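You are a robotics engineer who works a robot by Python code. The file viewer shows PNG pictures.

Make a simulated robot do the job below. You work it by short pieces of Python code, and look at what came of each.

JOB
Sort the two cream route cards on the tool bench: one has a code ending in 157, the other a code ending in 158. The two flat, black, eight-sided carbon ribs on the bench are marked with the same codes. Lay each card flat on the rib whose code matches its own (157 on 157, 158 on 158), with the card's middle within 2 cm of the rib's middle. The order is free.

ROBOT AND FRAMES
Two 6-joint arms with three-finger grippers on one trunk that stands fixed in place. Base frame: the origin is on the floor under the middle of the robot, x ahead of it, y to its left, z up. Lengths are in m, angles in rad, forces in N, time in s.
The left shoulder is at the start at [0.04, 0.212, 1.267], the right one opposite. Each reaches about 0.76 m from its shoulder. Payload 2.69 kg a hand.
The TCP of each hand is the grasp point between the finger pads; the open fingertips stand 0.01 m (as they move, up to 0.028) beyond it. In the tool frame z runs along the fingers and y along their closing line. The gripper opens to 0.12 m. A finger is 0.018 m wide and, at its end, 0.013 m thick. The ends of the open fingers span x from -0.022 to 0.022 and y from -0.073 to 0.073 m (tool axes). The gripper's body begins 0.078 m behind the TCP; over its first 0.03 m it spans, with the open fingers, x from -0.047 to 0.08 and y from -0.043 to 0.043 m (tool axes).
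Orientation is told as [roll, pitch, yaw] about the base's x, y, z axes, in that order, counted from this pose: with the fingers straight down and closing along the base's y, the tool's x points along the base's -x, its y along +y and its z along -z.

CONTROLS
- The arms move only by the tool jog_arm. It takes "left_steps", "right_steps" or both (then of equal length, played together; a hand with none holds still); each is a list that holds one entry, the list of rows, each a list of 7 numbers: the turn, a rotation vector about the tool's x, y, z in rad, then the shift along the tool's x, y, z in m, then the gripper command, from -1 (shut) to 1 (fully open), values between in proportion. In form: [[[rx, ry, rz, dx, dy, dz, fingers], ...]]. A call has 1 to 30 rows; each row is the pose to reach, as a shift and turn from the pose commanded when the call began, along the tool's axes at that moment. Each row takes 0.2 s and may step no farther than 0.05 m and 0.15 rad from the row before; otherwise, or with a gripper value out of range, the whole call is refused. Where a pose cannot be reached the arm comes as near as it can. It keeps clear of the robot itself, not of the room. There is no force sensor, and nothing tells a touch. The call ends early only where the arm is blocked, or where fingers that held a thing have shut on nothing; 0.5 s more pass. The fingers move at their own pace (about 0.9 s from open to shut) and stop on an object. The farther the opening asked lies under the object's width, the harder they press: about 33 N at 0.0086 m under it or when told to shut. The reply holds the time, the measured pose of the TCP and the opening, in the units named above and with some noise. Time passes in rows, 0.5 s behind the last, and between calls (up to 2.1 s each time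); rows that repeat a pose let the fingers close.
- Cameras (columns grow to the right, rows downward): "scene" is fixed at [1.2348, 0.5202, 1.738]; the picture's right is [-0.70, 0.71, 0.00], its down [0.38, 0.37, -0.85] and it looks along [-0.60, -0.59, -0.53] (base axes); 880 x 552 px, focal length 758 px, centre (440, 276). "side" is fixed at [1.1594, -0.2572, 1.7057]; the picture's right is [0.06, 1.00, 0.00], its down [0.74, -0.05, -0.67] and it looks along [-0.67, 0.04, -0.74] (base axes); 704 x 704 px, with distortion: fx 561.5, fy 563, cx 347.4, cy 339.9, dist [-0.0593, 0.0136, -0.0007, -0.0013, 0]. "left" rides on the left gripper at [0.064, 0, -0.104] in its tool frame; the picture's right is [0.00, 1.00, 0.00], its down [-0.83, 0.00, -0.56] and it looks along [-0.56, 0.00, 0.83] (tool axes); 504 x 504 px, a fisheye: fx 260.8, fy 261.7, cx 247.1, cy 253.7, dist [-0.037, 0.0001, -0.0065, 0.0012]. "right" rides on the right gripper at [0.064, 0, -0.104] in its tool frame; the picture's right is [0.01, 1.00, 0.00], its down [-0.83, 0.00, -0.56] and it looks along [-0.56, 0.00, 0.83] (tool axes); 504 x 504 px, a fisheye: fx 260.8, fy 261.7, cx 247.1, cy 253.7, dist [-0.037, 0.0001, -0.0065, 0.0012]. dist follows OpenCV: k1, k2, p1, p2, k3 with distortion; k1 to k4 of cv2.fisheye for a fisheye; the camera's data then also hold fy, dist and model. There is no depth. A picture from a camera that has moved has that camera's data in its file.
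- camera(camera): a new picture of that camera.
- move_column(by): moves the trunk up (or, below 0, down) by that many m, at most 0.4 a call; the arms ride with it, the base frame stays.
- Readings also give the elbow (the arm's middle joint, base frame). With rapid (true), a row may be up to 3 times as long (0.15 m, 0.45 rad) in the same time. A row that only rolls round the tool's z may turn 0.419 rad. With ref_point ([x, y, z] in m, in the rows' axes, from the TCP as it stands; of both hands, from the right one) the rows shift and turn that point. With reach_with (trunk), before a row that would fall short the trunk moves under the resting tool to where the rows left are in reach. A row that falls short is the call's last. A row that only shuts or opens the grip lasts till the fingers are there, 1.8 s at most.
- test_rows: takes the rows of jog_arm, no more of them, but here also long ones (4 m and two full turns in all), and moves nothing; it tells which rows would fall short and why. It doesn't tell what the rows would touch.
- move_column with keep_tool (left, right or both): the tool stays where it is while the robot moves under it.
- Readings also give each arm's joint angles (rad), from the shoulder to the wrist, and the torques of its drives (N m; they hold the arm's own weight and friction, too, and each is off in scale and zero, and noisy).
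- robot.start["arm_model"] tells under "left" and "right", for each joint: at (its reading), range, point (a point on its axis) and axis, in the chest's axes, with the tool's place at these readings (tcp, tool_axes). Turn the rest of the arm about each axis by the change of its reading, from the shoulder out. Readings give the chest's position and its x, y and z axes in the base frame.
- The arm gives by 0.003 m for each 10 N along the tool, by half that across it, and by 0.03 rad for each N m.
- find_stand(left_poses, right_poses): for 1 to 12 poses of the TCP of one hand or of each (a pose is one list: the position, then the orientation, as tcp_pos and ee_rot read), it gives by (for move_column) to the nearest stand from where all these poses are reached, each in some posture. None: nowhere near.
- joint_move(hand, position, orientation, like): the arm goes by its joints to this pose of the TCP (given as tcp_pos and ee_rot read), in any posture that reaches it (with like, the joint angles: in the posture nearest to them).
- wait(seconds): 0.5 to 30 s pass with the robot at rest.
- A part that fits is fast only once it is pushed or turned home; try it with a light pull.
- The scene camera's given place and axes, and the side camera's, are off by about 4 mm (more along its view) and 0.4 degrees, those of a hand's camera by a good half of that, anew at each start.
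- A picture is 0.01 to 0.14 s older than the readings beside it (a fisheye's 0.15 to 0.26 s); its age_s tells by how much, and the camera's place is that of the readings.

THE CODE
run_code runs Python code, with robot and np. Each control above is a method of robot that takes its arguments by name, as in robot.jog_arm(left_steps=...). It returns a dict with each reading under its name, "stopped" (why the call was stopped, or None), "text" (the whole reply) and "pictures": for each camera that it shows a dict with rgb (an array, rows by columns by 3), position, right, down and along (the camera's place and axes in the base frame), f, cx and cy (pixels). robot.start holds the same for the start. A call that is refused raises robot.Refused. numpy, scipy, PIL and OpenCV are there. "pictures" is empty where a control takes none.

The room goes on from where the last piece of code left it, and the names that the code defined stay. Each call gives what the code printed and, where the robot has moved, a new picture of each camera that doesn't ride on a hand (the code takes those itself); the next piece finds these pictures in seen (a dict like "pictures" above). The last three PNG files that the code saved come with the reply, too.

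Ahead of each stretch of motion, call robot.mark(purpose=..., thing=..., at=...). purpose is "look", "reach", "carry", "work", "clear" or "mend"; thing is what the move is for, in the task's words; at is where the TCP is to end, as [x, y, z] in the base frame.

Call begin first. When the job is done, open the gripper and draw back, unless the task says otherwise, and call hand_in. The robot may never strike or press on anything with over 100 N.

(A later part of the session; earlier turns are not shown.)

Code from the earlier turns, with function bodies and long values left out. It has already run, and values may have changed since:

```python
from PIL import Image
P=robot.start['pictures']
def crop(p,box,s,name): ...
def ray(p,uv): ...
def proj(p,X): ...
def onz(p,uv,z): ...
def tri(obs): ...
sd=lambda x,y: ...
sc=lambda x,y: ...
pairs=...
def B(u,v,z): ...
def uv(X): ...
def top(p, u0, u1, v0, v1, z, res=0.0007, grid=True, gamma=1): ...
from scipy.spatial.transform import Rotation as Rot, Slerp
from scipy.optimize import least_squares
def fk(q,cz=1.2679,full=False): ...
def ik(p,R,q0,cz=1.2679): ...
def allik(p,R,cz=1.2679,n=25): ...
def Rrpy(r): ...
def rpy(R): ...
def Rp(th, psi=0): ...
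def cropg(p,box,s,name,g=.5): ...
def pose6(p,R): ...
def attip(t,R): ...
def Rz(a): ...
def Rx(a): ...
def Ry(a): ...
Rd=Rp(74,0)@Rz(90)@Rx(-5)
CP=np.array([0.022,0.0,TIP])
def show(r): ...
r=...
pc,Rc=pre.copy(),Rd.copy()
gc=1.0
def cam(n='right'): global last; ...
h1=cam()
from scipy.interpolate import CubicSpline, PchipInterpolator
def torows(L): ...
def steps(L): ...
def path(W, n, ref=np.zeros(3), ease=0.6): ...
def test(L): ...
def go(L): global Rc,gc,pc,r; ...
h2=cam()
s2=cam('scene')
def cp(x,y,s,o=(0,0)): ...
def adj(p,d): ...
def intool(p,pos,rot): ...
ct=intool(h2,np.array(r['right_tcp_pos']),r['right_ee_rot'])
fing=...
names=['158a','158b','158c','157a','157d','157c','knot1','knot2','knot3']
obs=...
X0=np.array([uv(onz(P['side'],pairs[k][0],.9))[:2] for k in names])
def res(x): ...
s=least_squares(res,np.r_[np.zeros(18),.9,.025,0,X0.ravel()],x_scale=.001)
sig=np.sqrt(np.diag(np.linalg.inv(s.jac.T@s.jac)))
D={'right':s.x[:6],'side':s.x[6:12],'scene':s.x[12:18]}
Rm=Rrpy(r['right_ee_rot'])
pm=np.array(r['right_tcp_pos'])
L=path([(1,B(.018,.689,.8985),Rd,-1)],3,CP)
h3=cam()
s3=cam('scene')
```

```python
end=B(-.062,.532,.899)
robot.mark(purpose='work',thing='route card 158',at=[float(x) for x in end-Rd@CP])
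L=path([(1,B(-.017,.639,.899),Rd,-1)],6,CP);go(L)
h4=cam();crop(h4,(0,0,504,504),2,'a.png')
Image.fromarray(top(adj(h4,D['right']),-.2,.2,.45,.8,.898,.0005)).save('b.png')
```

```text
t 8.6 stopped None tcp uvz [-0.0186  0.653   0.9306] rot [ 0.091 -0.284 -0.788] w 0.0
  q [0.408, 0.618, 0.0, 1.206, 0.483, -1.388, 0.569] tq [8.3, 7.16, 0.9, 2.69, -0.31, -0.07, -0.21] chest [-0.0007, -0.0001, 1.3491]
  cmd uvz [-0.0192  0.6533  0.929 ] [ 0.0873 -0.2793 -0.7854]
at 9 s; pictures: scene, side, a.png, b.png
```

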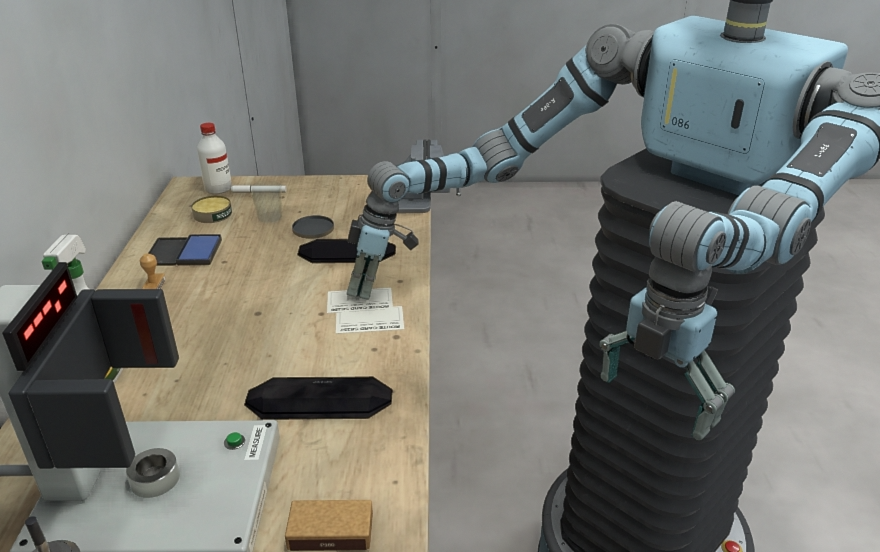

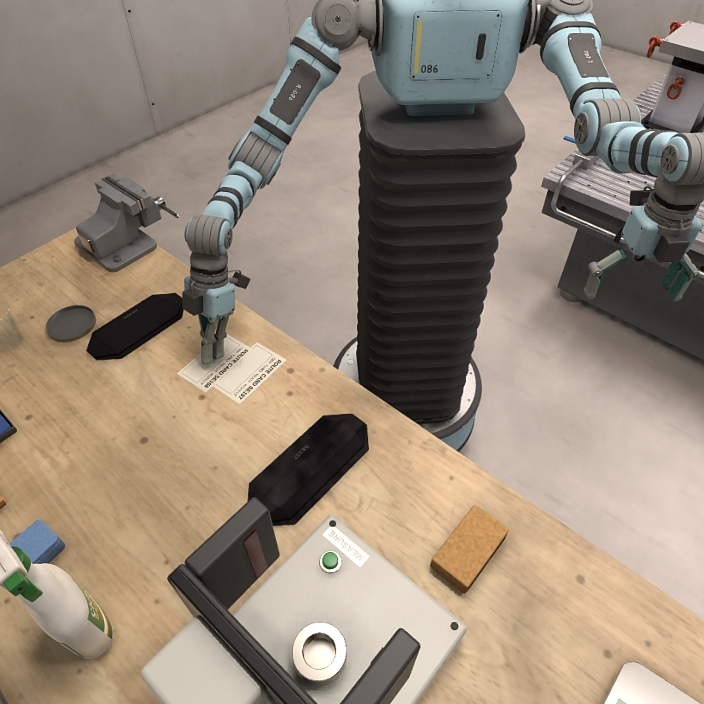

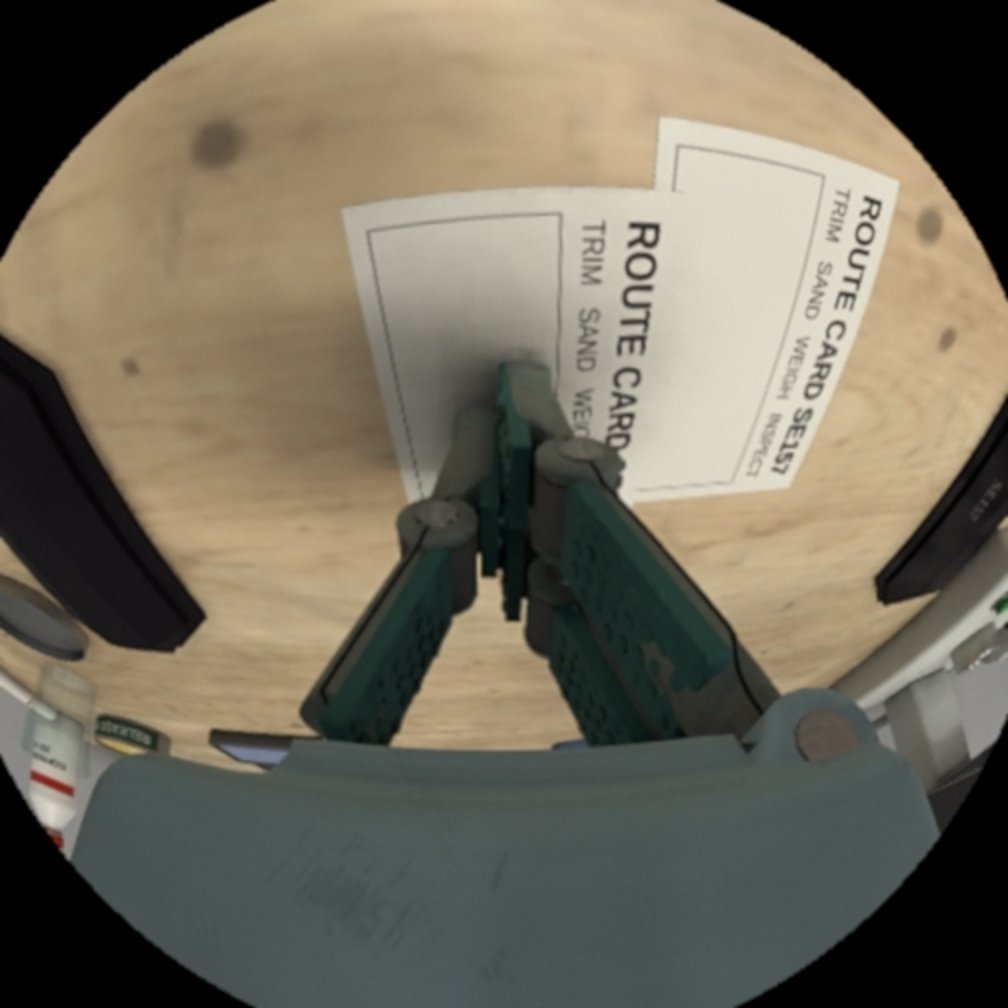

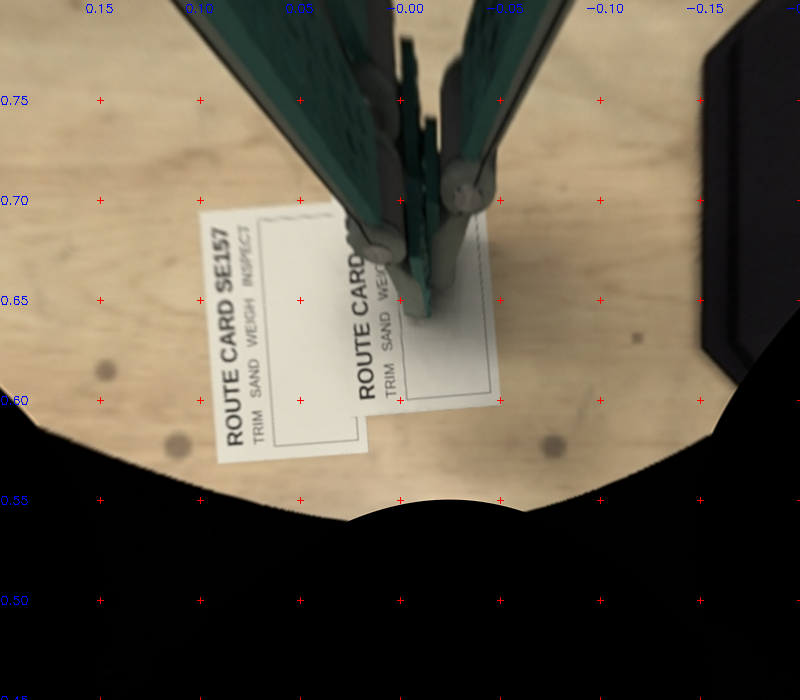

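```python
TIP=0.026
for u,v,psis in ((-.06,.475,(0,5)),(-.04,.475,(0,5,10)),(.01,.455,(10,15,20,25)),(.03,.455,(15,20,25,30))):
  for psi in psis:
    R=Rp(0,psi);p=attip(B(u,v,.903),R)
    print(u,psi,robot.find_stand(right_poses=[pose6(p,R)])['text'][:60],ik(p,R,[-.5,0,0,1.5,-2,-.9,.6],1.3485)[0].round(2))
for c,pp,px in(('scene',P['scene'],[(430.3,230),(429.5,330),(429,420)]),('side',P['side'],[(194,270),(390,404)])):
    print(uv(onz(adj(pp,D[c]),px,.897)))
```

```text
-0.06 0 by: -0.1 [-0.42 -0.02  0.    1.34 -2.13 -0.98  0.82]
-0.06 5 by: -0.1 [-0.46  0.02  0.    1.36 -2.19 -0.92  0.89]
-0.04 0 by: -0.1 [-0.38 -0.06  0.    1.32 -2.16 -0.98  0.79]
-0.04 5 by: -0.1 [-0.42 -0.02  0.    1.34 -2.21 -0.92  0.87]
-0.04 10 by: -0.1 [-0.45  0.03  0.    1.35 -2.27 -0.87  0.95]
0.01 10 by: 0.0 [-0.4  -0.1   0.    1.32 -2.37 -0.88  0.9 ]
0.01 15 by: -0.1 [-0.43 -0.05  0.    1.34 -2.43 -0.82  0.98]
0.01 20 by: -0.1 [-0.46 -0.    0.    1.36 -2.5  -0.78  1.08]
0.01 25 by: -0.1 [-0.48  0.05  0.    1.36 -2.58 -0.75  1.19]
0.03 15 by: 0.0 [-0.39 -0.09  0.    1.32 -2.45 -0.82  0.96]
0.03 20 by: -0.1 [-0.42 -0.04  0.    1.34 -2.52 -0.77  1.05]
0.03 25 by: -0.1 [-0.44  0.01  0.    1.35 -2.6  -0.73  1.16]
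0.03 30 by: -0.1 [-0.46  0.07  0.    1.35 -2.69 -0.71  1.28]
[[-0.2931  0.5187  0.897 ]
 [ 0.0951  0.5188  0.897 ]
 [ 0.3377  0.5185  0.897 ]]
[[-0.2488  0.5213  0.897 ]
 [ 0.3026  0.518   0.897 ]]
at 9 s; pictures: scene, side
```

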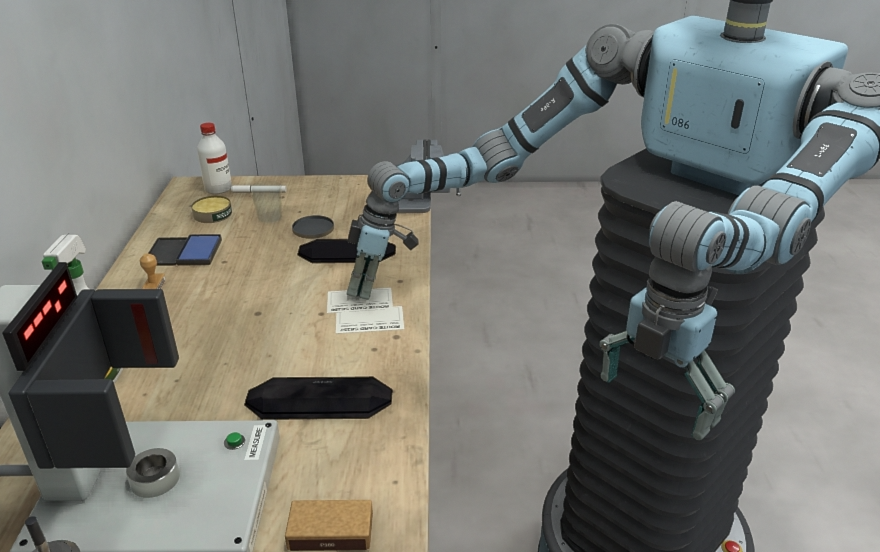

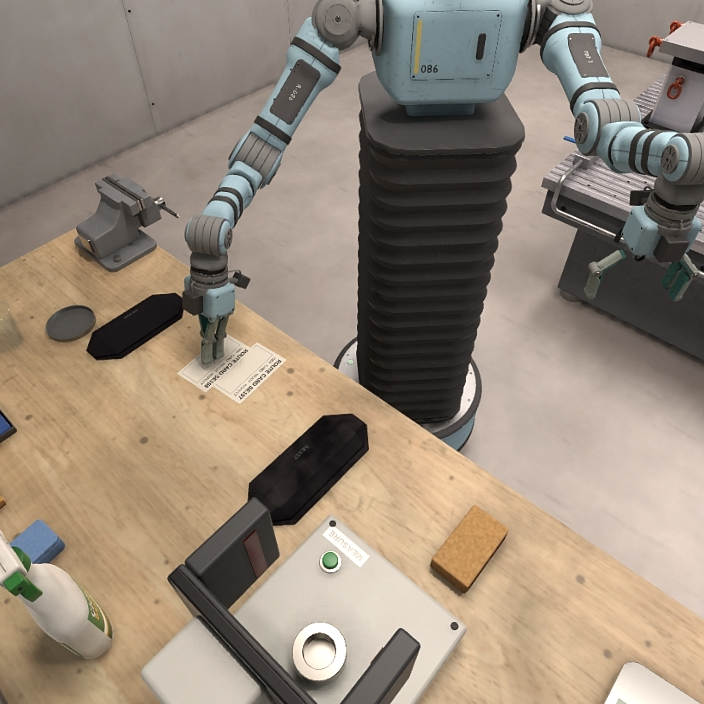

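```python
for u,v,psi in ((-.04,.475,0),(-.04,.475,6),(.03,.455,15),(.03,.455,20),(.01,.455,10),(.03,.455,10)):
    R=Rp(0,psi);Rm_=Rp(35,psi)@Rz(35)
    L=[(B(-.045,.54,.90)-Rd@CP,Rd,-1),(attip(B(u,.48,.95),Rm_),Rm_,-.5),(attip(B(u,v,.903),R),R,-.5),(attip(B(u,.51,.903),R),R,-.5)]
    print(u,psi,robot.test_rows(right_steps=[torows(L)])['text'])
```

```text
-0.04 0 every row is in reach
-0.04 6 every row is in reach
0.03 15 right hand would fall short: row 3 (row 3: the arm would meet the robot's body; short by 0.04 m and 0.506 rad; another posture of the arm reaches the last pose; with reach_with the robot looks for a place from which the rows are in reach)
0.03 20 every row is in reach
0.01 10 right hand would fall short: row 3 (row 3: the arm would meet the robot's body; short by 0.044 m and 0.559 rad; another posture of the arm reaches the last pose; with reach_with the robot looks for a place from which the rows are in reach)
0.03 10 right hand would fall short: row 3, 4 (row 3: the arm would meet the robot's body; short by 0.06 m and 0.768 rad; another posture of the arm reaches the last pose; with reach_with the robot looks for a place from which the rows are in reach)
at 9 s; pictures: scene, side
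```

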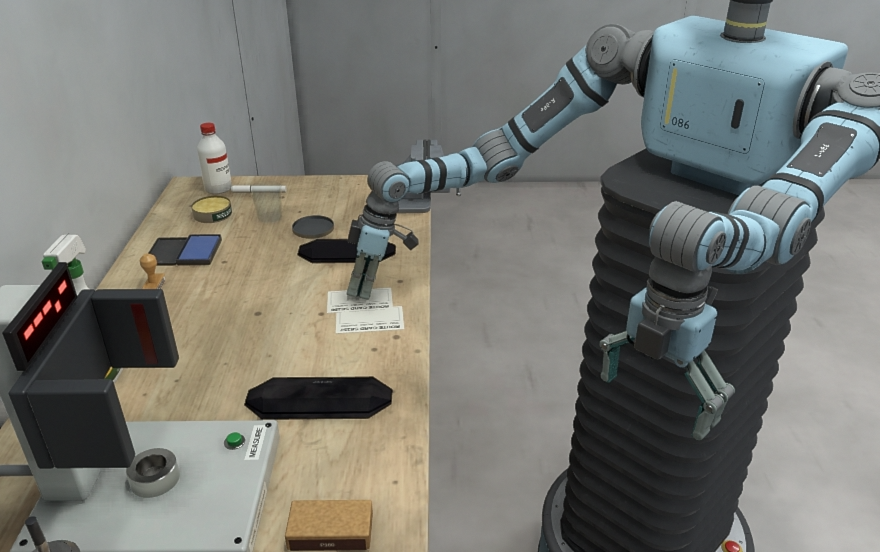

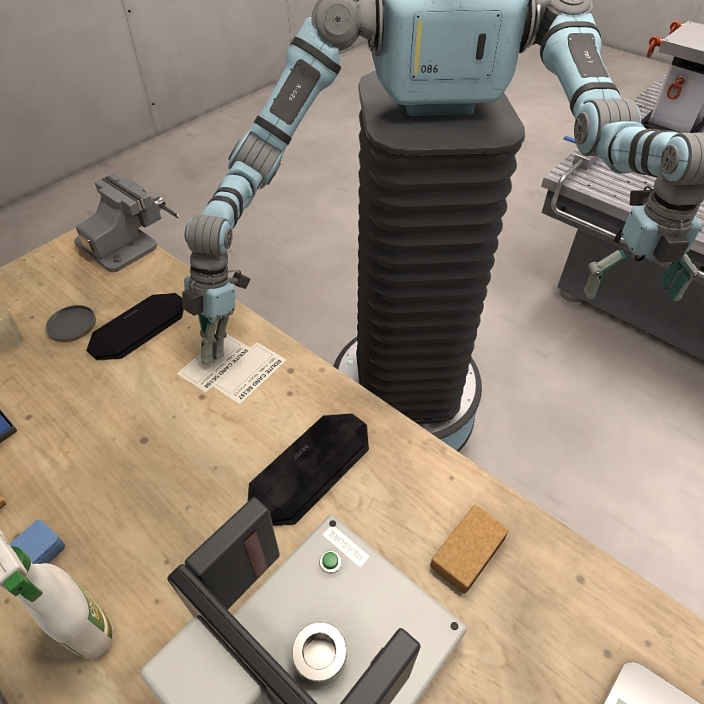

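```python
robot.mark(purpose='work',thing='route card 158',at=[float(x) for x in B(-.047,.535,.899)-Rd@CP])
L=path([(1,B(-.045,.556,.899),Rd,-1)],7,CP);go(L)
h5=cam();crop(h5,(0,0,504,504),2,'a.png')
s5=cam('side')
Image.fromarray(np.hstack([top(adj(h5,D['right']),-.15,.12,.43,.7,.897,.0005),top(adj(s5,D['side']),-.15,.12,.43,.7,.897,.0005)])).save('b.png')
```

```text
t 10.5 stopped None tcp uvz [-0.0474  0.5704  0.9314] rot [ 0.09  -0.282 -0.785] w 0.0
  q [0.026, 0.74, 0.0, 1.7, 0.588, -1.442, 0.862] tq [3.84, 7.67, 0.86, 2.43, 0.15, -0.35, -0.14] chest [-0.0003, 0.0001, 1.3491]
  cmd uvz [-0.0472  0.5703  0.929 ] [ 0.0873 -0.2793 -0.7854]
at 10 s; pictures: scene, side, a.png, b.png
```

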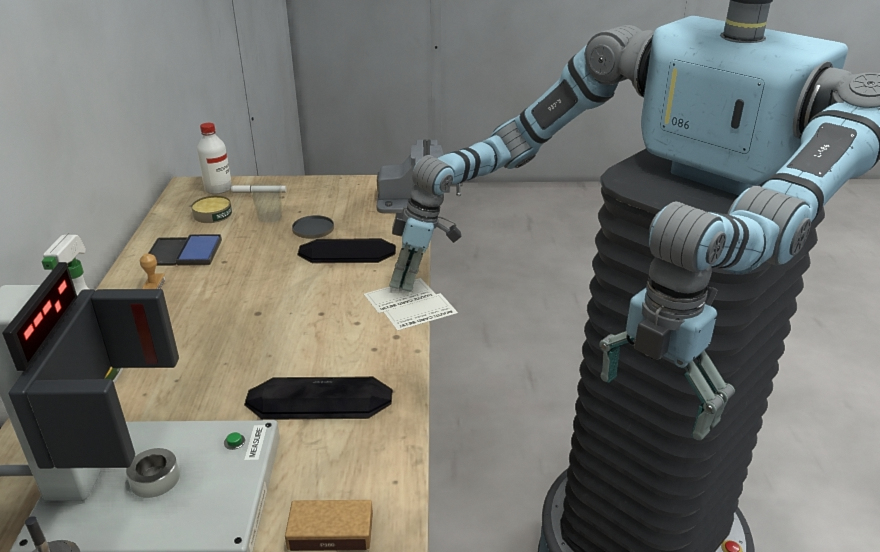

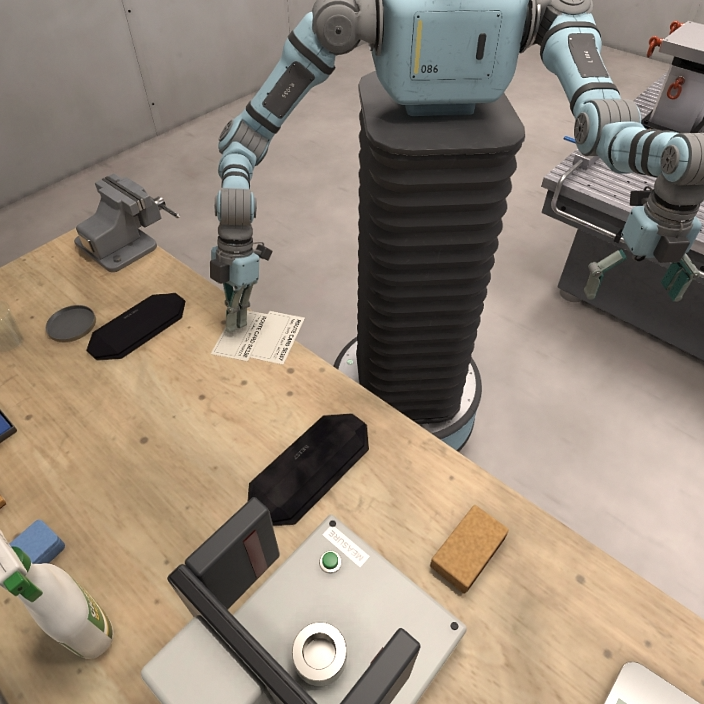

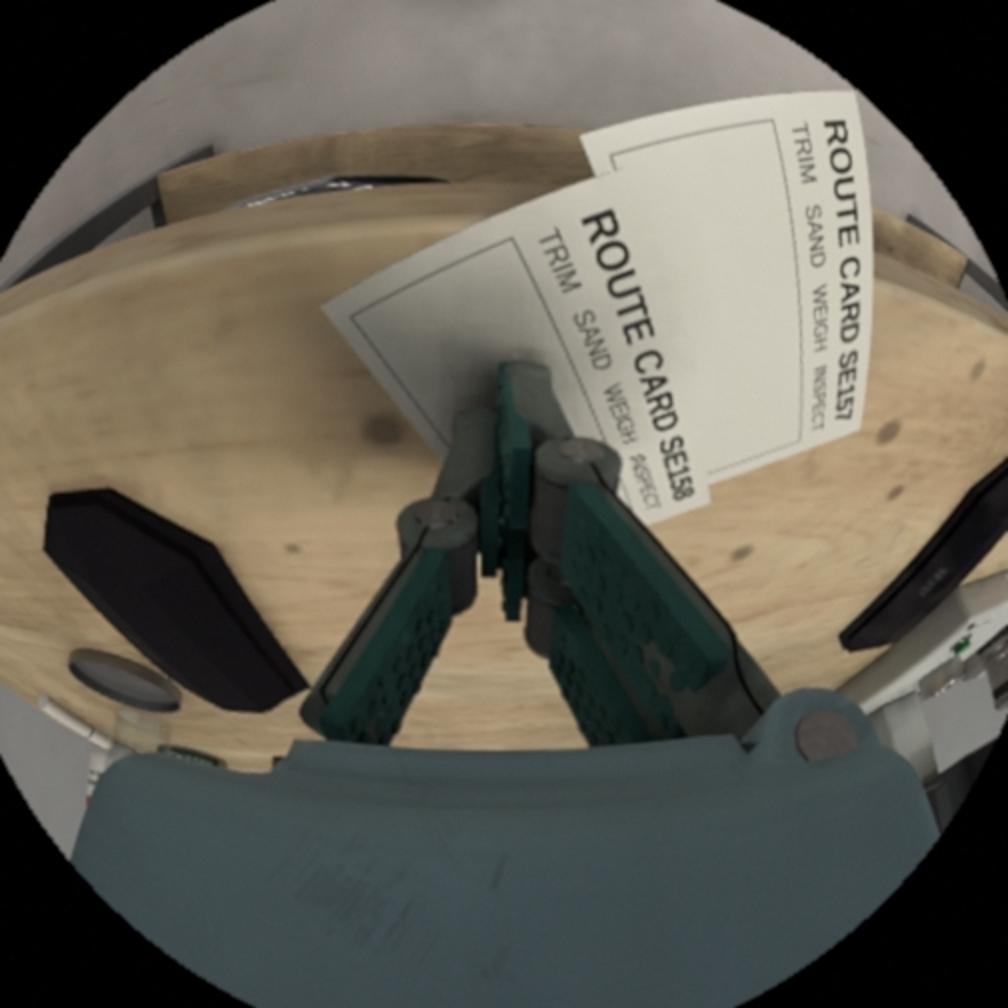

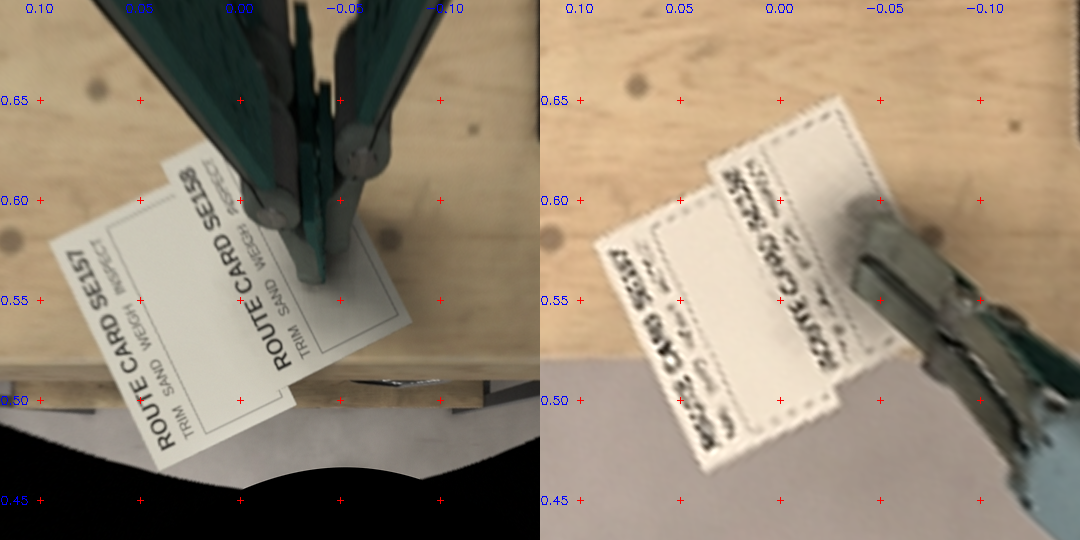

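```python
CP=np.array([.022,0,.025])
Rv=Rp(90,0)@Rz(90); Rv2=Rp(90,-26)@Rz(90)
L1=path([(1,B(-.045,.556,.8992),Rv,-1)],4,CP)
sv=(pc,Rc,gc);pc,Rc,gc=L1[-1]
L2=path([(1,B(-.052,.544,.8992),Rv2,-1)],6,CP);pc,Rc,gc=sv
L=L1+L2;test(L)
print(ik(*L[-1][:2],r['right_joint angles'],1.3485))
```

```text
max step [0.0047 0.0958]
every row is in reach
(array([ 0.2322,  0.7042,  0.    ,  1.423 ,  0.6874, -1.6896,  1.1429]), np.float64(1.6823238793007618e-10))
at 10 s; pictures: scene, side
```

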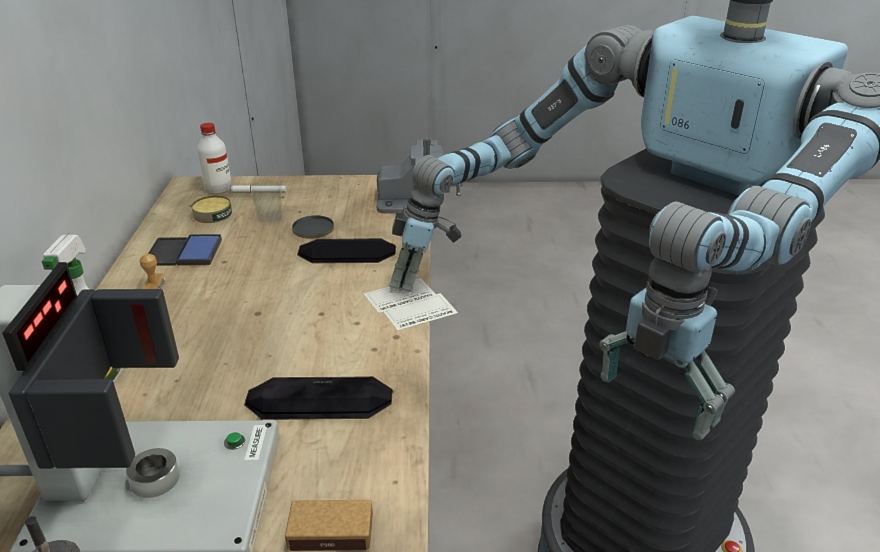

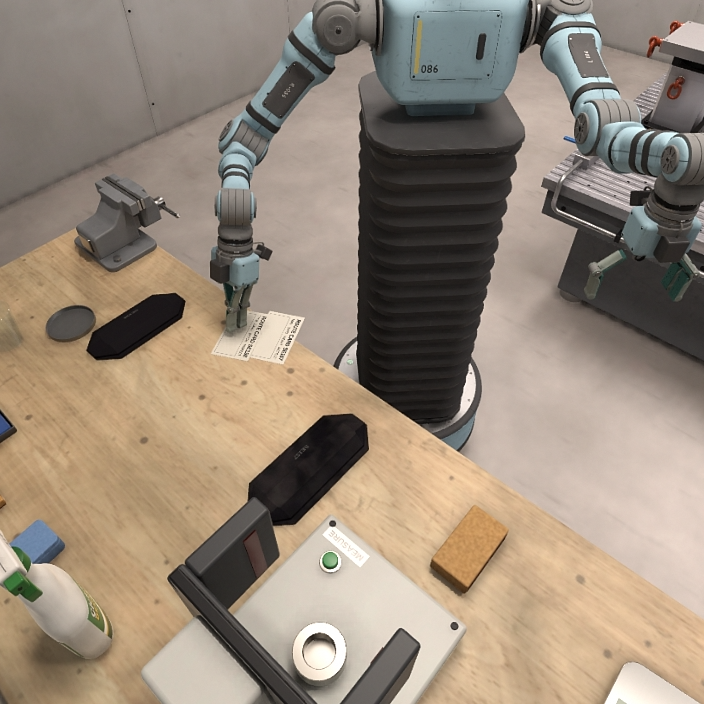

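```python
robot.mark(purpose='work',thing='route card 158',at=[float(x) for x in B(-.057,.529,.899)-Rv2@CP])
go(L)
def look(box=(-.15,.12,.43,.7),z=.897):
    global hh,ss,cc
    hh=adj(cam(),D['right']);ss=adj(cam('side'),D['side']);cc=adj(cam('scene'),D['scene']);crop(hh,(0,0,504,504),2,'a.png')
    Image.fromarray(np.hstack([top(p,*box,z,.0005) for p in(hh,ss,cc)])).save('b.png')
look()
```

```text
t 13.0 stopped None tcp uvz [-0.0618  0.5641  0.9265] rot [ 0.007  0.003 -1.237] w 0.0
  q [0.229, 0.712, 0.0, 1.431, 0.702, -1.686, 1.147] tq [5.61, 8.35, 0.84, 2.14, -0.21, -0.39, -0.14] chest [-0.0002, 0.0003, 1.3491]
  cmd uvz [-0.0616  0.5638  0.9242] [ 0.      0.     -1.2392]
at 13 s; pictures: scene, side, a.png, b.png
```

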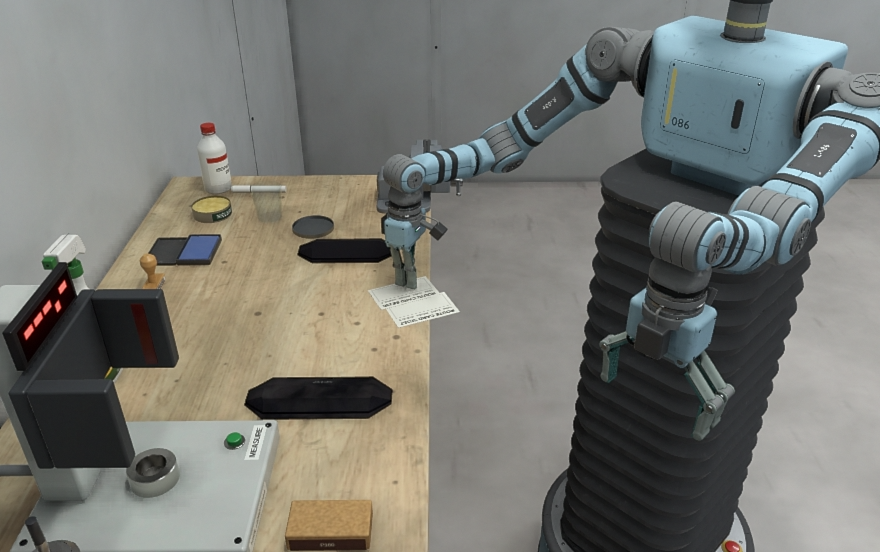

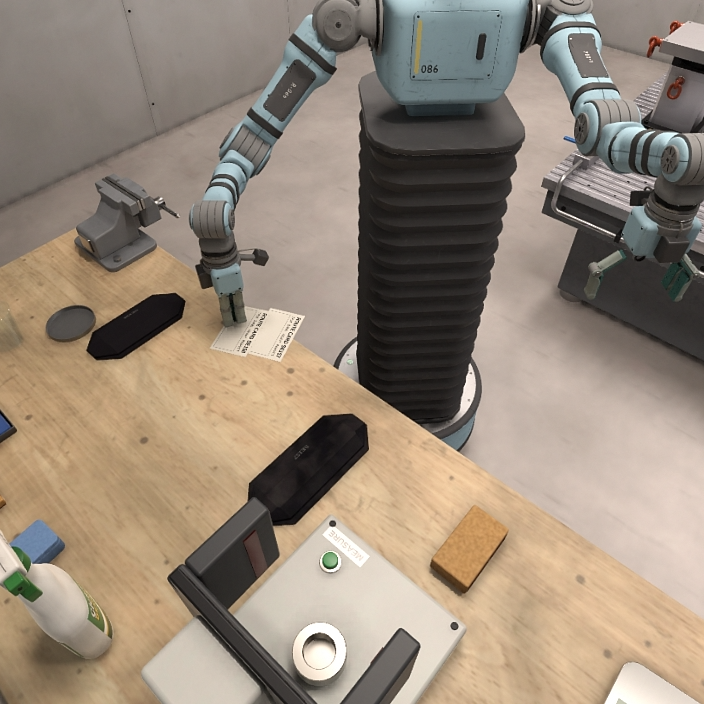

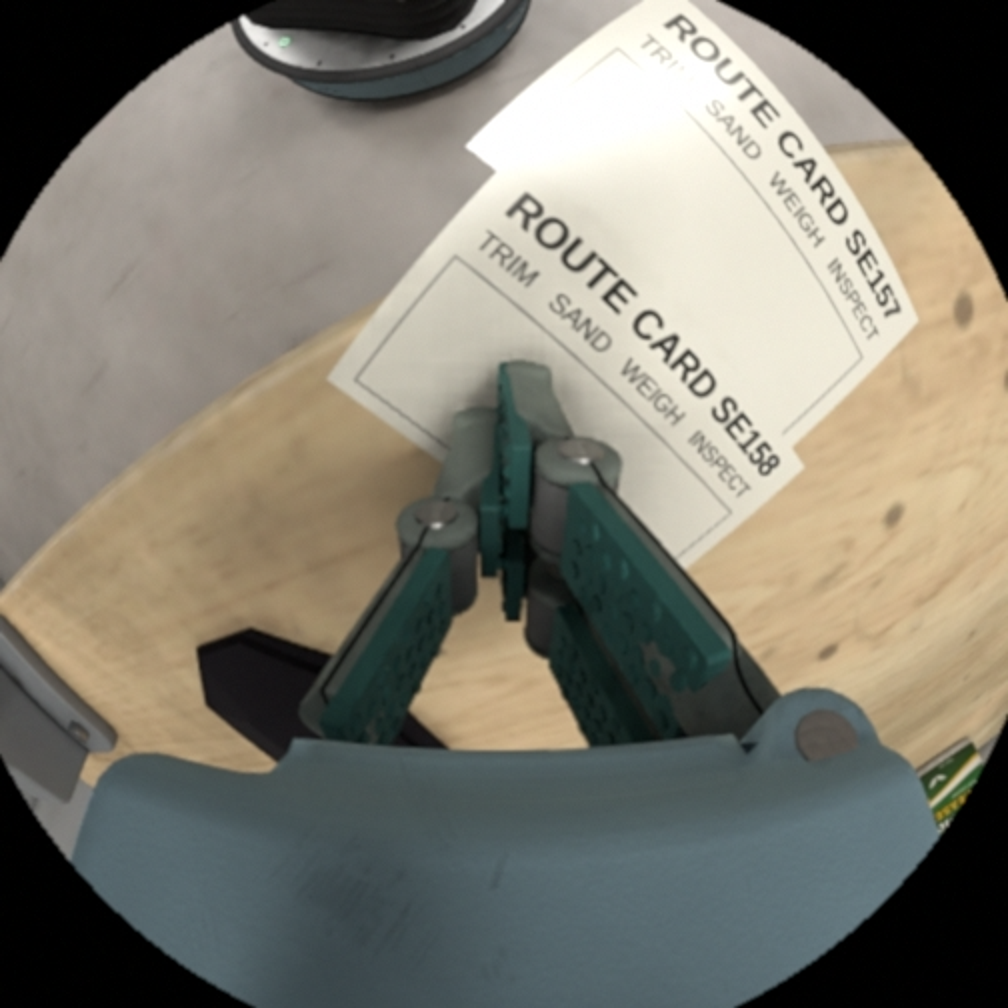

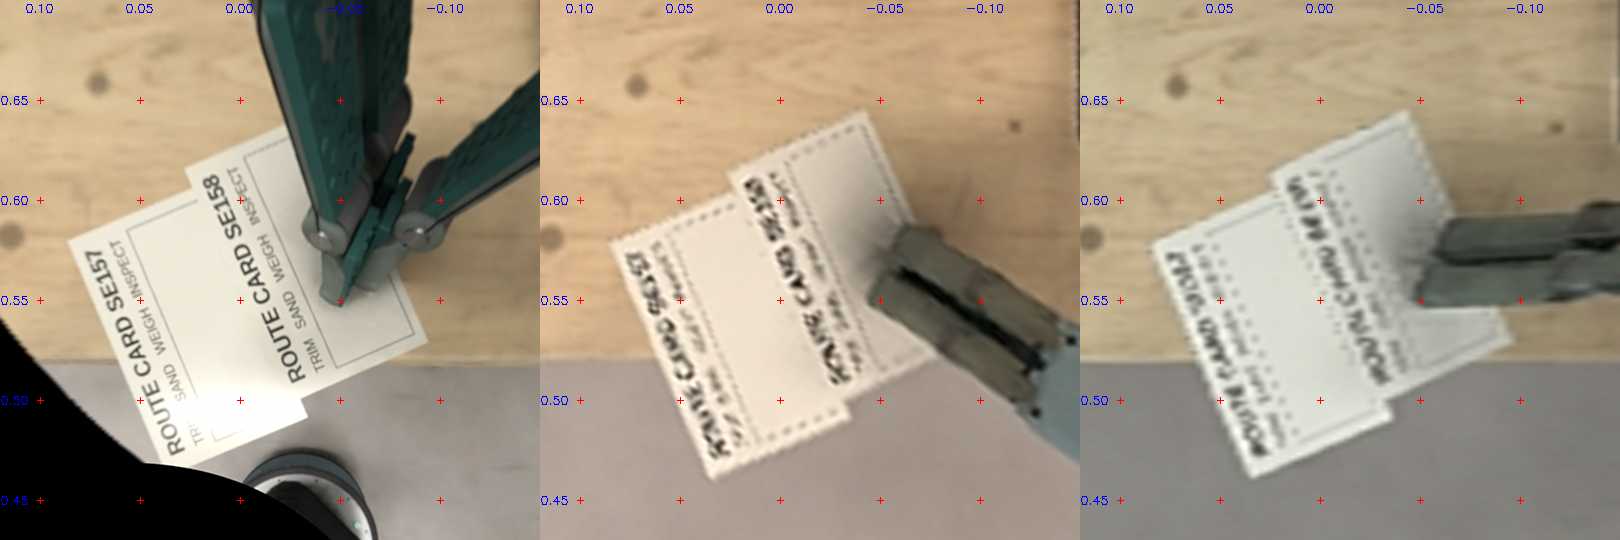

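```python
TP=np.array([0,0,TIP])
def handpts(g):
    w=(g+1)*.03;o=[]
    for z in(.028,0,-.02):
        o+=[(x,y,z) for x in(-.022,0,.022) for y in(w,w+(.013 if z>-.01 else .019))]+[(x,-y,z) for x in(-.009,.009) for y in(w,w+(.013 if z>-.01 else .019))]
    o+=[(x,y,z) for x in(-.06,.08) for y in(-.045,.045) for z in(-.075,-.13)]+[(.13,y,z) for y in(-.025,.025) for z in(-.09,-.16)]
    return np.array(o)
def cardpts(c,psi,z=.9):
    a=np.radians(psi);h=np.array([np.sin(a),np.cos(a),0]);l=np.array([np.cos(a),-np.sin(a),0])
    return np.array([np.r_[c,z]+h*i+l*j for i in np.linspace(-.0635,.0635,26) for j in np.linspace(-.038,.038,16)])
def check(L,cards=None,cz=None):
    q=np.array(r['right_joint angles']);cz=cz or r['chest position'][2]
    for p,R,g in L:
        X=uv(p+handpts(g)@R.T);d=np.hypot(np.maximum(.517-X[:,1],0),np.maximum(X[:,2]-.9,0)).min()
        dc=np.linalg.norm(X[:,None]-cards[None],axis=2).min() if cards is not None else 0
        q,e=ik(p,R,q,cz);print(uv(p+R@TP).round(3),'g%.2f bench %.3f cards %.3f'%(g,d,dc),q.round(2),round(e,4))
cards=np.vstack([cardpts((.025,.5345),23.7),cardpts((-.0345,.572),24)])
Rg=Rp(0,24)
sl=Slerp([0,1],Rot.from_matrix([Rc,Rg]))
t0=uv(pc+Rc@TP)
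W=[(.08,B(t0[0],t0[1],.922),sl(.015).as_matrix(),-1),(.45,B(-.055,.50,.955),sl(.43).as_matrix(),-.75),(.8,B(-.026,.455,.922),sl(.82).as_matrix(),-.5),(1,B(-.006,.458,.902),Rg,-.5)]
L=path(W,24,TP,ease=.25);check(L,cards);test(L)
```

```text
[-0.062  0.564  0.909] g-1.00 bench 0.007 cards 0.007 [ 0.23  0.72  0.    1.46  0.7  -1.72  1.16] 0.0
[-0.062  0.564  0.92 ] g-1.00 bench 0.017 cards 0.017 [ 0.23  0.73  0.    1.5   0.7  -1.75  1.17] 0.0
[-0.062  0.563  0.926] g-0.98 bench 0.023 cards 0.023 [ 0.23  0.73  0.    1.54  0.67 -1.78  1.16] 0.0
[-0.061  0.56   0.931] g-0.96 bench 0.027 cards 0.027 [ 0.22  0.71  0.    1.61  0.62 -1.82  1.15] 0.0
[-0.061  0.555  0.937] g-0.93 bench 0.030 cards 0.030 [ 0.19  0.68  0.    1.7   0.53 -1.86  1.11] 0.0
[-0.06   0.547  0.942] g-0.90 bench 0.033 cards 0.033 [ 0.16  0.62  0.    1.8   0.38 -1.92  1.04] 0.0
[-0.06   0.538  0.946] g-0.87 bench 0.034 cards 0.035 [ 0.12  0.54  0.    1.91  0.19 -1.96  0.92] 0.0
[-0.059  0.527  0.95 ] g-0.84 bench 0.036 cards 0.035 [ 0.06  0.43  0.    2.01 -0.04 -1.96  0.75] 0.0
[-0.058  0.517  0.953] g-0.81 bench 0.040 cards 0.036 [-0.01  0.31  0.    2.09 -0.29 -1.9   0.56] 0.0
[-0.056  0.507  0.954] g-0.78 bench 0.044 cards 0.036 [-0.1   0.18  0.    2.13 -0.5  -1.77  0.39] 0.0
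[-0.055  0.5    0.955] g-0.75 bench 0.047 cards 0.036 [-0.18  0.08  0.    2.15 -0.67 -1.61  0.28] 0.0
[-0.053  0.492  0.954] g-0.71 bench 0.049 cards 0.035 [-0.27 -0.    0.    2.15 -0.8  -1.42  0.22] 0.0
[-0.05   0.484  0.951] g-0.68 bench 0.051 cards 0.035 [-0.35 -0.07  0.    2.12 -0.93 -1.23  0.19] 0.0
[-0.046  0.476  0.946] g-0.65 bench 0.053 cards 0.033 [-0.43 -0.12  0.    2.07 -1.07 -1.05  0.22] 0.0
[-0.042  0.469  0.941] g-0.61 bench 0.056 cards 0.031 [-0.49 -0.14  0.    2.   -1.23 -0.9   0.3 ] 0.0
[-0.037  0.463  0.935] g-0.58 bench 0.059 cards 0.027 [-0.53 -0.14  0.    1.92 -1.42 -0.78  0.42] 0.0
[-0.033  0.458  0.93 ] g-0.55 bench 0.063 cards 0.024 [-0.55 -0.13  0.    1.84 -1.62 -0.72  0.56] 0.0
[-0.028  0.455  0.925] g-0.52 bench 0.063 cards 0.023 [-0.56 -0.1   0.    1.76 -1.81 -0.69  0.7 ] 0.0
[-0.025  0.455  0.92 ] g-0.50 bench 0.061 cards 0.023 [-0.56 -0.07  0.    1.68 -1.98 -0.68  0.83] 0.0
[-0.021  0.455  0.916] g-0.50 bench 0.058 cards 0.022 [-0.55 -0.03  0.    1.61 -2.13 -0.69  0.93] 0.0
[-0.017  0.455  0.913] g-0.50 bench 0.056 cards 0.021 [-0.54 -0.    0.    1.54 -2.26 -0.7   1.02] 0.0
[-0.013  0.456  0.909] g-0.50 bench 0.054 cards 0.021 [-0.53  0.02  0.    1.47 -2.37 -0.73  1.09] 0.0
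[-0.009  0.457  0.905] g-0.50 bench 0.051 cards 0.021 [-0.51  0.05  0.    1.41 -2.47 -0.75  1.15] 0.0
[-0.006  0.458  0.902] g-0.50 bench 0.048 cards 0.021 [-0.49  0.08  0.    1.35 -2.55 -0.77  1.19] 0.0
max step [0.0132 0.1688]
right hand would fall short: row 15, 16, 17, 18, 19, 20, 21, 22, 23, 24 (row 15: the arm would meet the robot's body; short by 0.014 m and 0.175 rad; another posture of the arm reaches the last pose; with reach_with the robot looks for a place from which the rows are in reach)
at 13 s; pictures: scene, side
```

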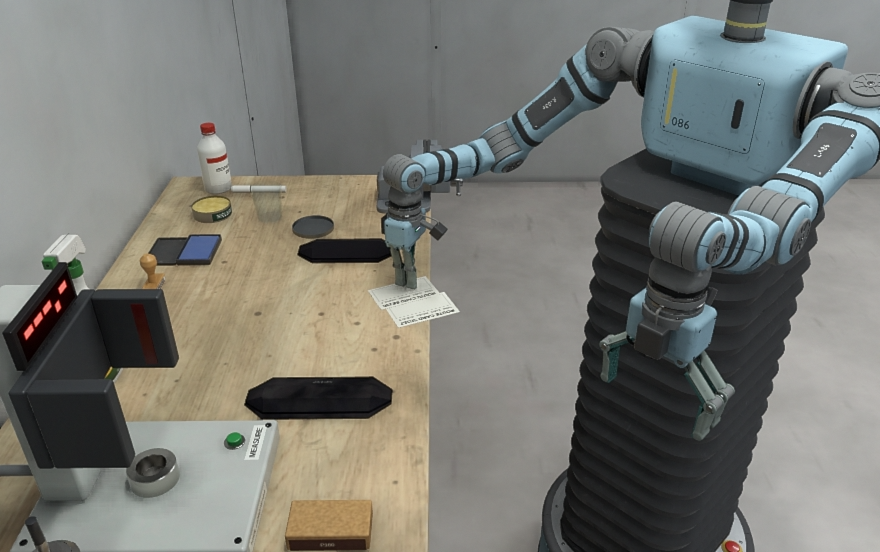

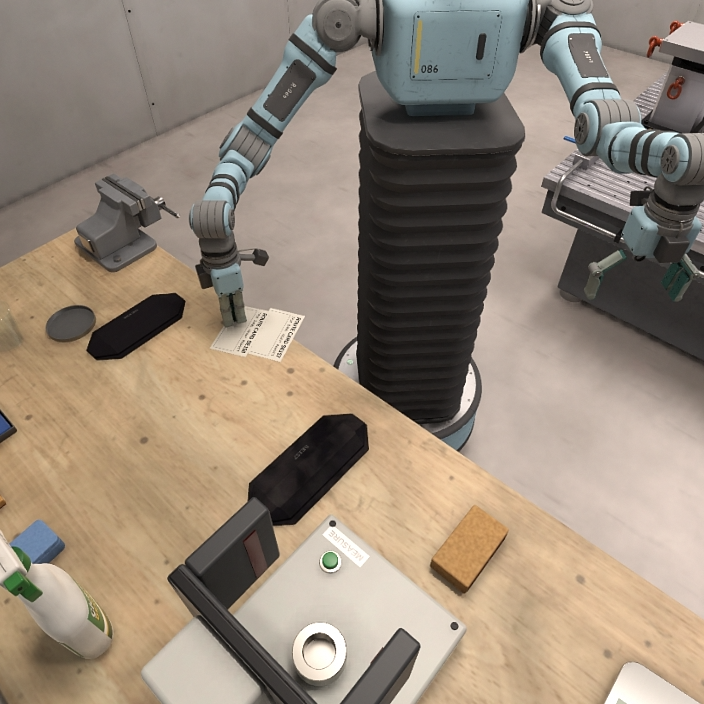

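```python
def ppath(W,n,Rf,ref=TP,ease=.4):
    # W rows: s,u,v,z,g,*params for Rf
    W=np.array(W,float);f=PchipInterpolator(W[:,0],W[:,1:]);L=[]
    for i in range(1,n+1):
        t=i/n;t=(1-ease)*t+ease*(3*t*t-2*t**3);x=f(t);R=Rf(*x[4:]);L.append((B(*x[:3])-R@ref,R,float(x[3])))
    return L
Rf=lambda th,psi,ro:Rp(th,psi)@Rz(ro)
W=[(0,*t0,-1,90,24,140),(.08,t0[0],t0[1],.922,-1,89,24,138),(.5,-.055,.50,.95,-.75,48,24,70),(.8,-.026,.457,.922,-.5,19,24,26),(1,-.006,.458,.902,-.5,0,24,0)]
L=ppath(W,24,Rf,ease=.1);check(L,cards)
tx=robot.test_rows(right_steps=[torows(L)])['text'];print(tx,steps(L))
```

```text
[-0.062  0.564  0.912] g-1.00 bench 0.009 cards 0.010 [ 0.23  0.73  0.    1.47  0.71 -1.72  1.16] 0.0
[-0.062  0.564  0.922] g-1.00 bench 0.019 cards 0.019 [ 0.22  0.75  0.    1.51  0.74 -1.73  1.16] 0.0
[-0.062  0.563  0.927] g-1.00 bench 0.024 cards 0.024 [ 0.19  0.77  0.    1.56  0.76 -1.72  1.15] 0.0
[-0.061  0.56   0.931] g-0.99 bench 0.028 cards 0.028 [ 0.14  0.81  0.    1.63  0.78 -1.68  1.14] 0.0
[-0.061  0.555  0.935] g-0.97 bench 0.031 cards 0.031 [ 0.06  0.85  0.    1.73  0.8  -1.62  1.12] 0.0
[-0.061  0.549  0.939] g-0.94 bench 0.033 cards 0.033 [-0.04  0.9   0.    1.85  0.8  -1.52  1.09] 0.0
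[-0.06   0.541  0.942] g-0.92 bench 0.035 cards 0.035 [-0.16  0.96  0.    1.96  0.76 -1.41  1.07] 0.0
[-0.059  0.533  0.945] g-0.89 bench 0.036 cards 0.035 [-0.29  1.01  0.    2.06  0.68 -1.29  1.05] 0.0
[-0.058  0.524  0.947] g-0.85 bench 0.038 cards 0.037 [-0.41  1.04  0.    2.15  0.54 -1.2   1.02] 0.0
[-0.057  0.515  0.949] g-0.82 bench 0.040 cards 0.037 [-0.51  1.02  0.    2.22  0.36 -1.13  0.97] 0.0
[-0.056  0.507  0.95 ] g-0.78 bench 0.043 cards 0.037 [-0.59  0.96  0.    2.26  0.18 -1.09  0.88] 0.0
[-0.055  0.5    0.95 ] g-0.75 bench 0.045 cards 0.037 [-0.64  0.88  0.    2.28  0.02 -1.05  0.77] 0.0
[-0.053  0.493  0.949] g-0.71 bench 0.048 cards 0.037 [-0.68  0.77  0.    2.29 -0.13 -0.98  0.64] 0.0
[-0.05   0.485  0.946] g-0.67 bench 0.051 cards 0.037 [-0.71  0.65  0.    2.27 -0.27 -0.9   0.5 ] 0.0
[-0.045  0.476  0.942] g-0.62 bench 0.053 cards 0.038 [-0.73  0.52  0.    2.23 -0.42 -0.79  0.38] 0.0
[-0.04   0.469  0.937] g-0.57 bench 0.055 cards 0.037 [-0.74  0.41  0.    2.17 -0.59 -0.66  0.31] 0.0
[-0.035  0.463  0.931] g-0.54 bench 0.057 cards 0.036 [-0.74  0.32  0.    2.1  -0.8  -0.55  0.31] 0.0
[-0.03   0.458  0.926] g-0.51 bench 0.058 cards 0.034 [-0.73  0.24  0.    2.01 -1.08 -0.46  0.42] 0.0
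[-0.026  0.457  0.922] g-0.50 bench 0.058 cards 0.032 [-0.71  0.19  0.    1.92 -1.42 -0.41  0.61] 0.0
[-0.022  0.457  0.918] g-0.50 bench 0.057 cards 0.028 [-0.68  0.16  0.    1.82 -1.78 -0.42  0.84] 0.0
[-0.018  0.457  0.914] g-0.50 bench 0.055 cards 0.025 [-0.64  0.13  0.    1.71 -2.07 -0.47  1.02] 0.0
[-0.014  0.457  0.91 ] g-0.50 bench 0.052 cards 0.023 [-0.6   0.11  0.    1.6  -2.29 -0.56  1.13] 0.0
[-0.01   0.458  0.906] g-0.50 bench 0.050 cards 0.021 [-0.55  0.09  0.    1.48 -2.44 -0.66  1.18] 0.0
[-0.006  0.458  0.902] g-0.50 bench 0.048 cards 0.021 [-0.49  0.08  0.    1.35 -2.55 -0.77  1.19] 0.0
every row is in reach [0.0133 0.1793]
at 13 s; pictures: scene, side
```

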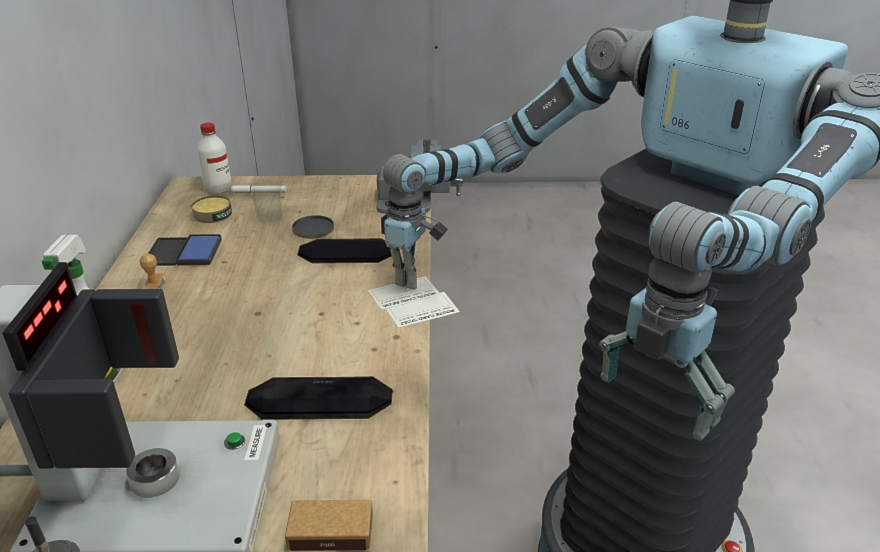

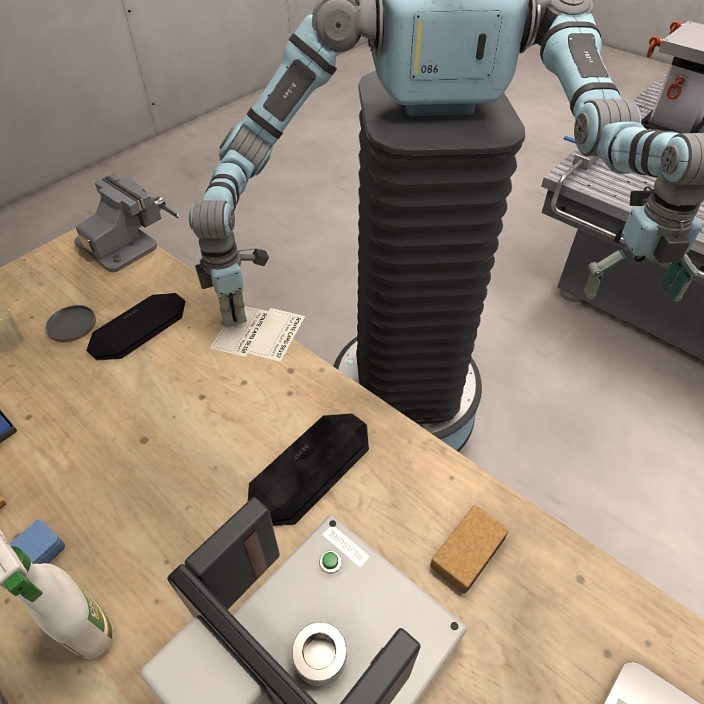

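```python
W=[(0,*t0,-1,90,16,132),(.07,t0[0],t0[1],.922,-1,88.5,16,129),(.5,-.055,.50,.95,-.75,47,17,66),(.8,-.026,.457,.922,-.5,18,22,24),(1,-.006,.458,.902,-.5,0,24,0)]
L=ppath(W,28,Rf,ease=.0)
tx=robot.test_rows(right_steps=[torows(L)])['text'];print(tx,steps(L))
if tx.startswith('every') and steps(L)[1]<.15:
    robot.mark(purpose='reach',thing='route card 157',at=[float(x) for x in B(.008,.489,.902)-Rg@TP])
    go(L);look()
```

```text
every row is in reach [0.0143 0.1332]
t 18.9 stopped None tcp uvz [-0.0163  0.4342  0.9012] rot [-1.58   0.001  1.206] w 0.0278
  q [-0.489, 0.075, 0.0, 1.342, -2.56, -0.789, 1.206] tq [0.08, 1.71, 0.89, 4.5, -0.37, -1.39, -0.16] chest [0.0009, 0.0001, 1.349]
  cmd uvz [-0.0166  0.4342  0.902 ] [-1.5708  0.      1.2043]
at 19 s; pictures: scene, side, a.png, b.png
```

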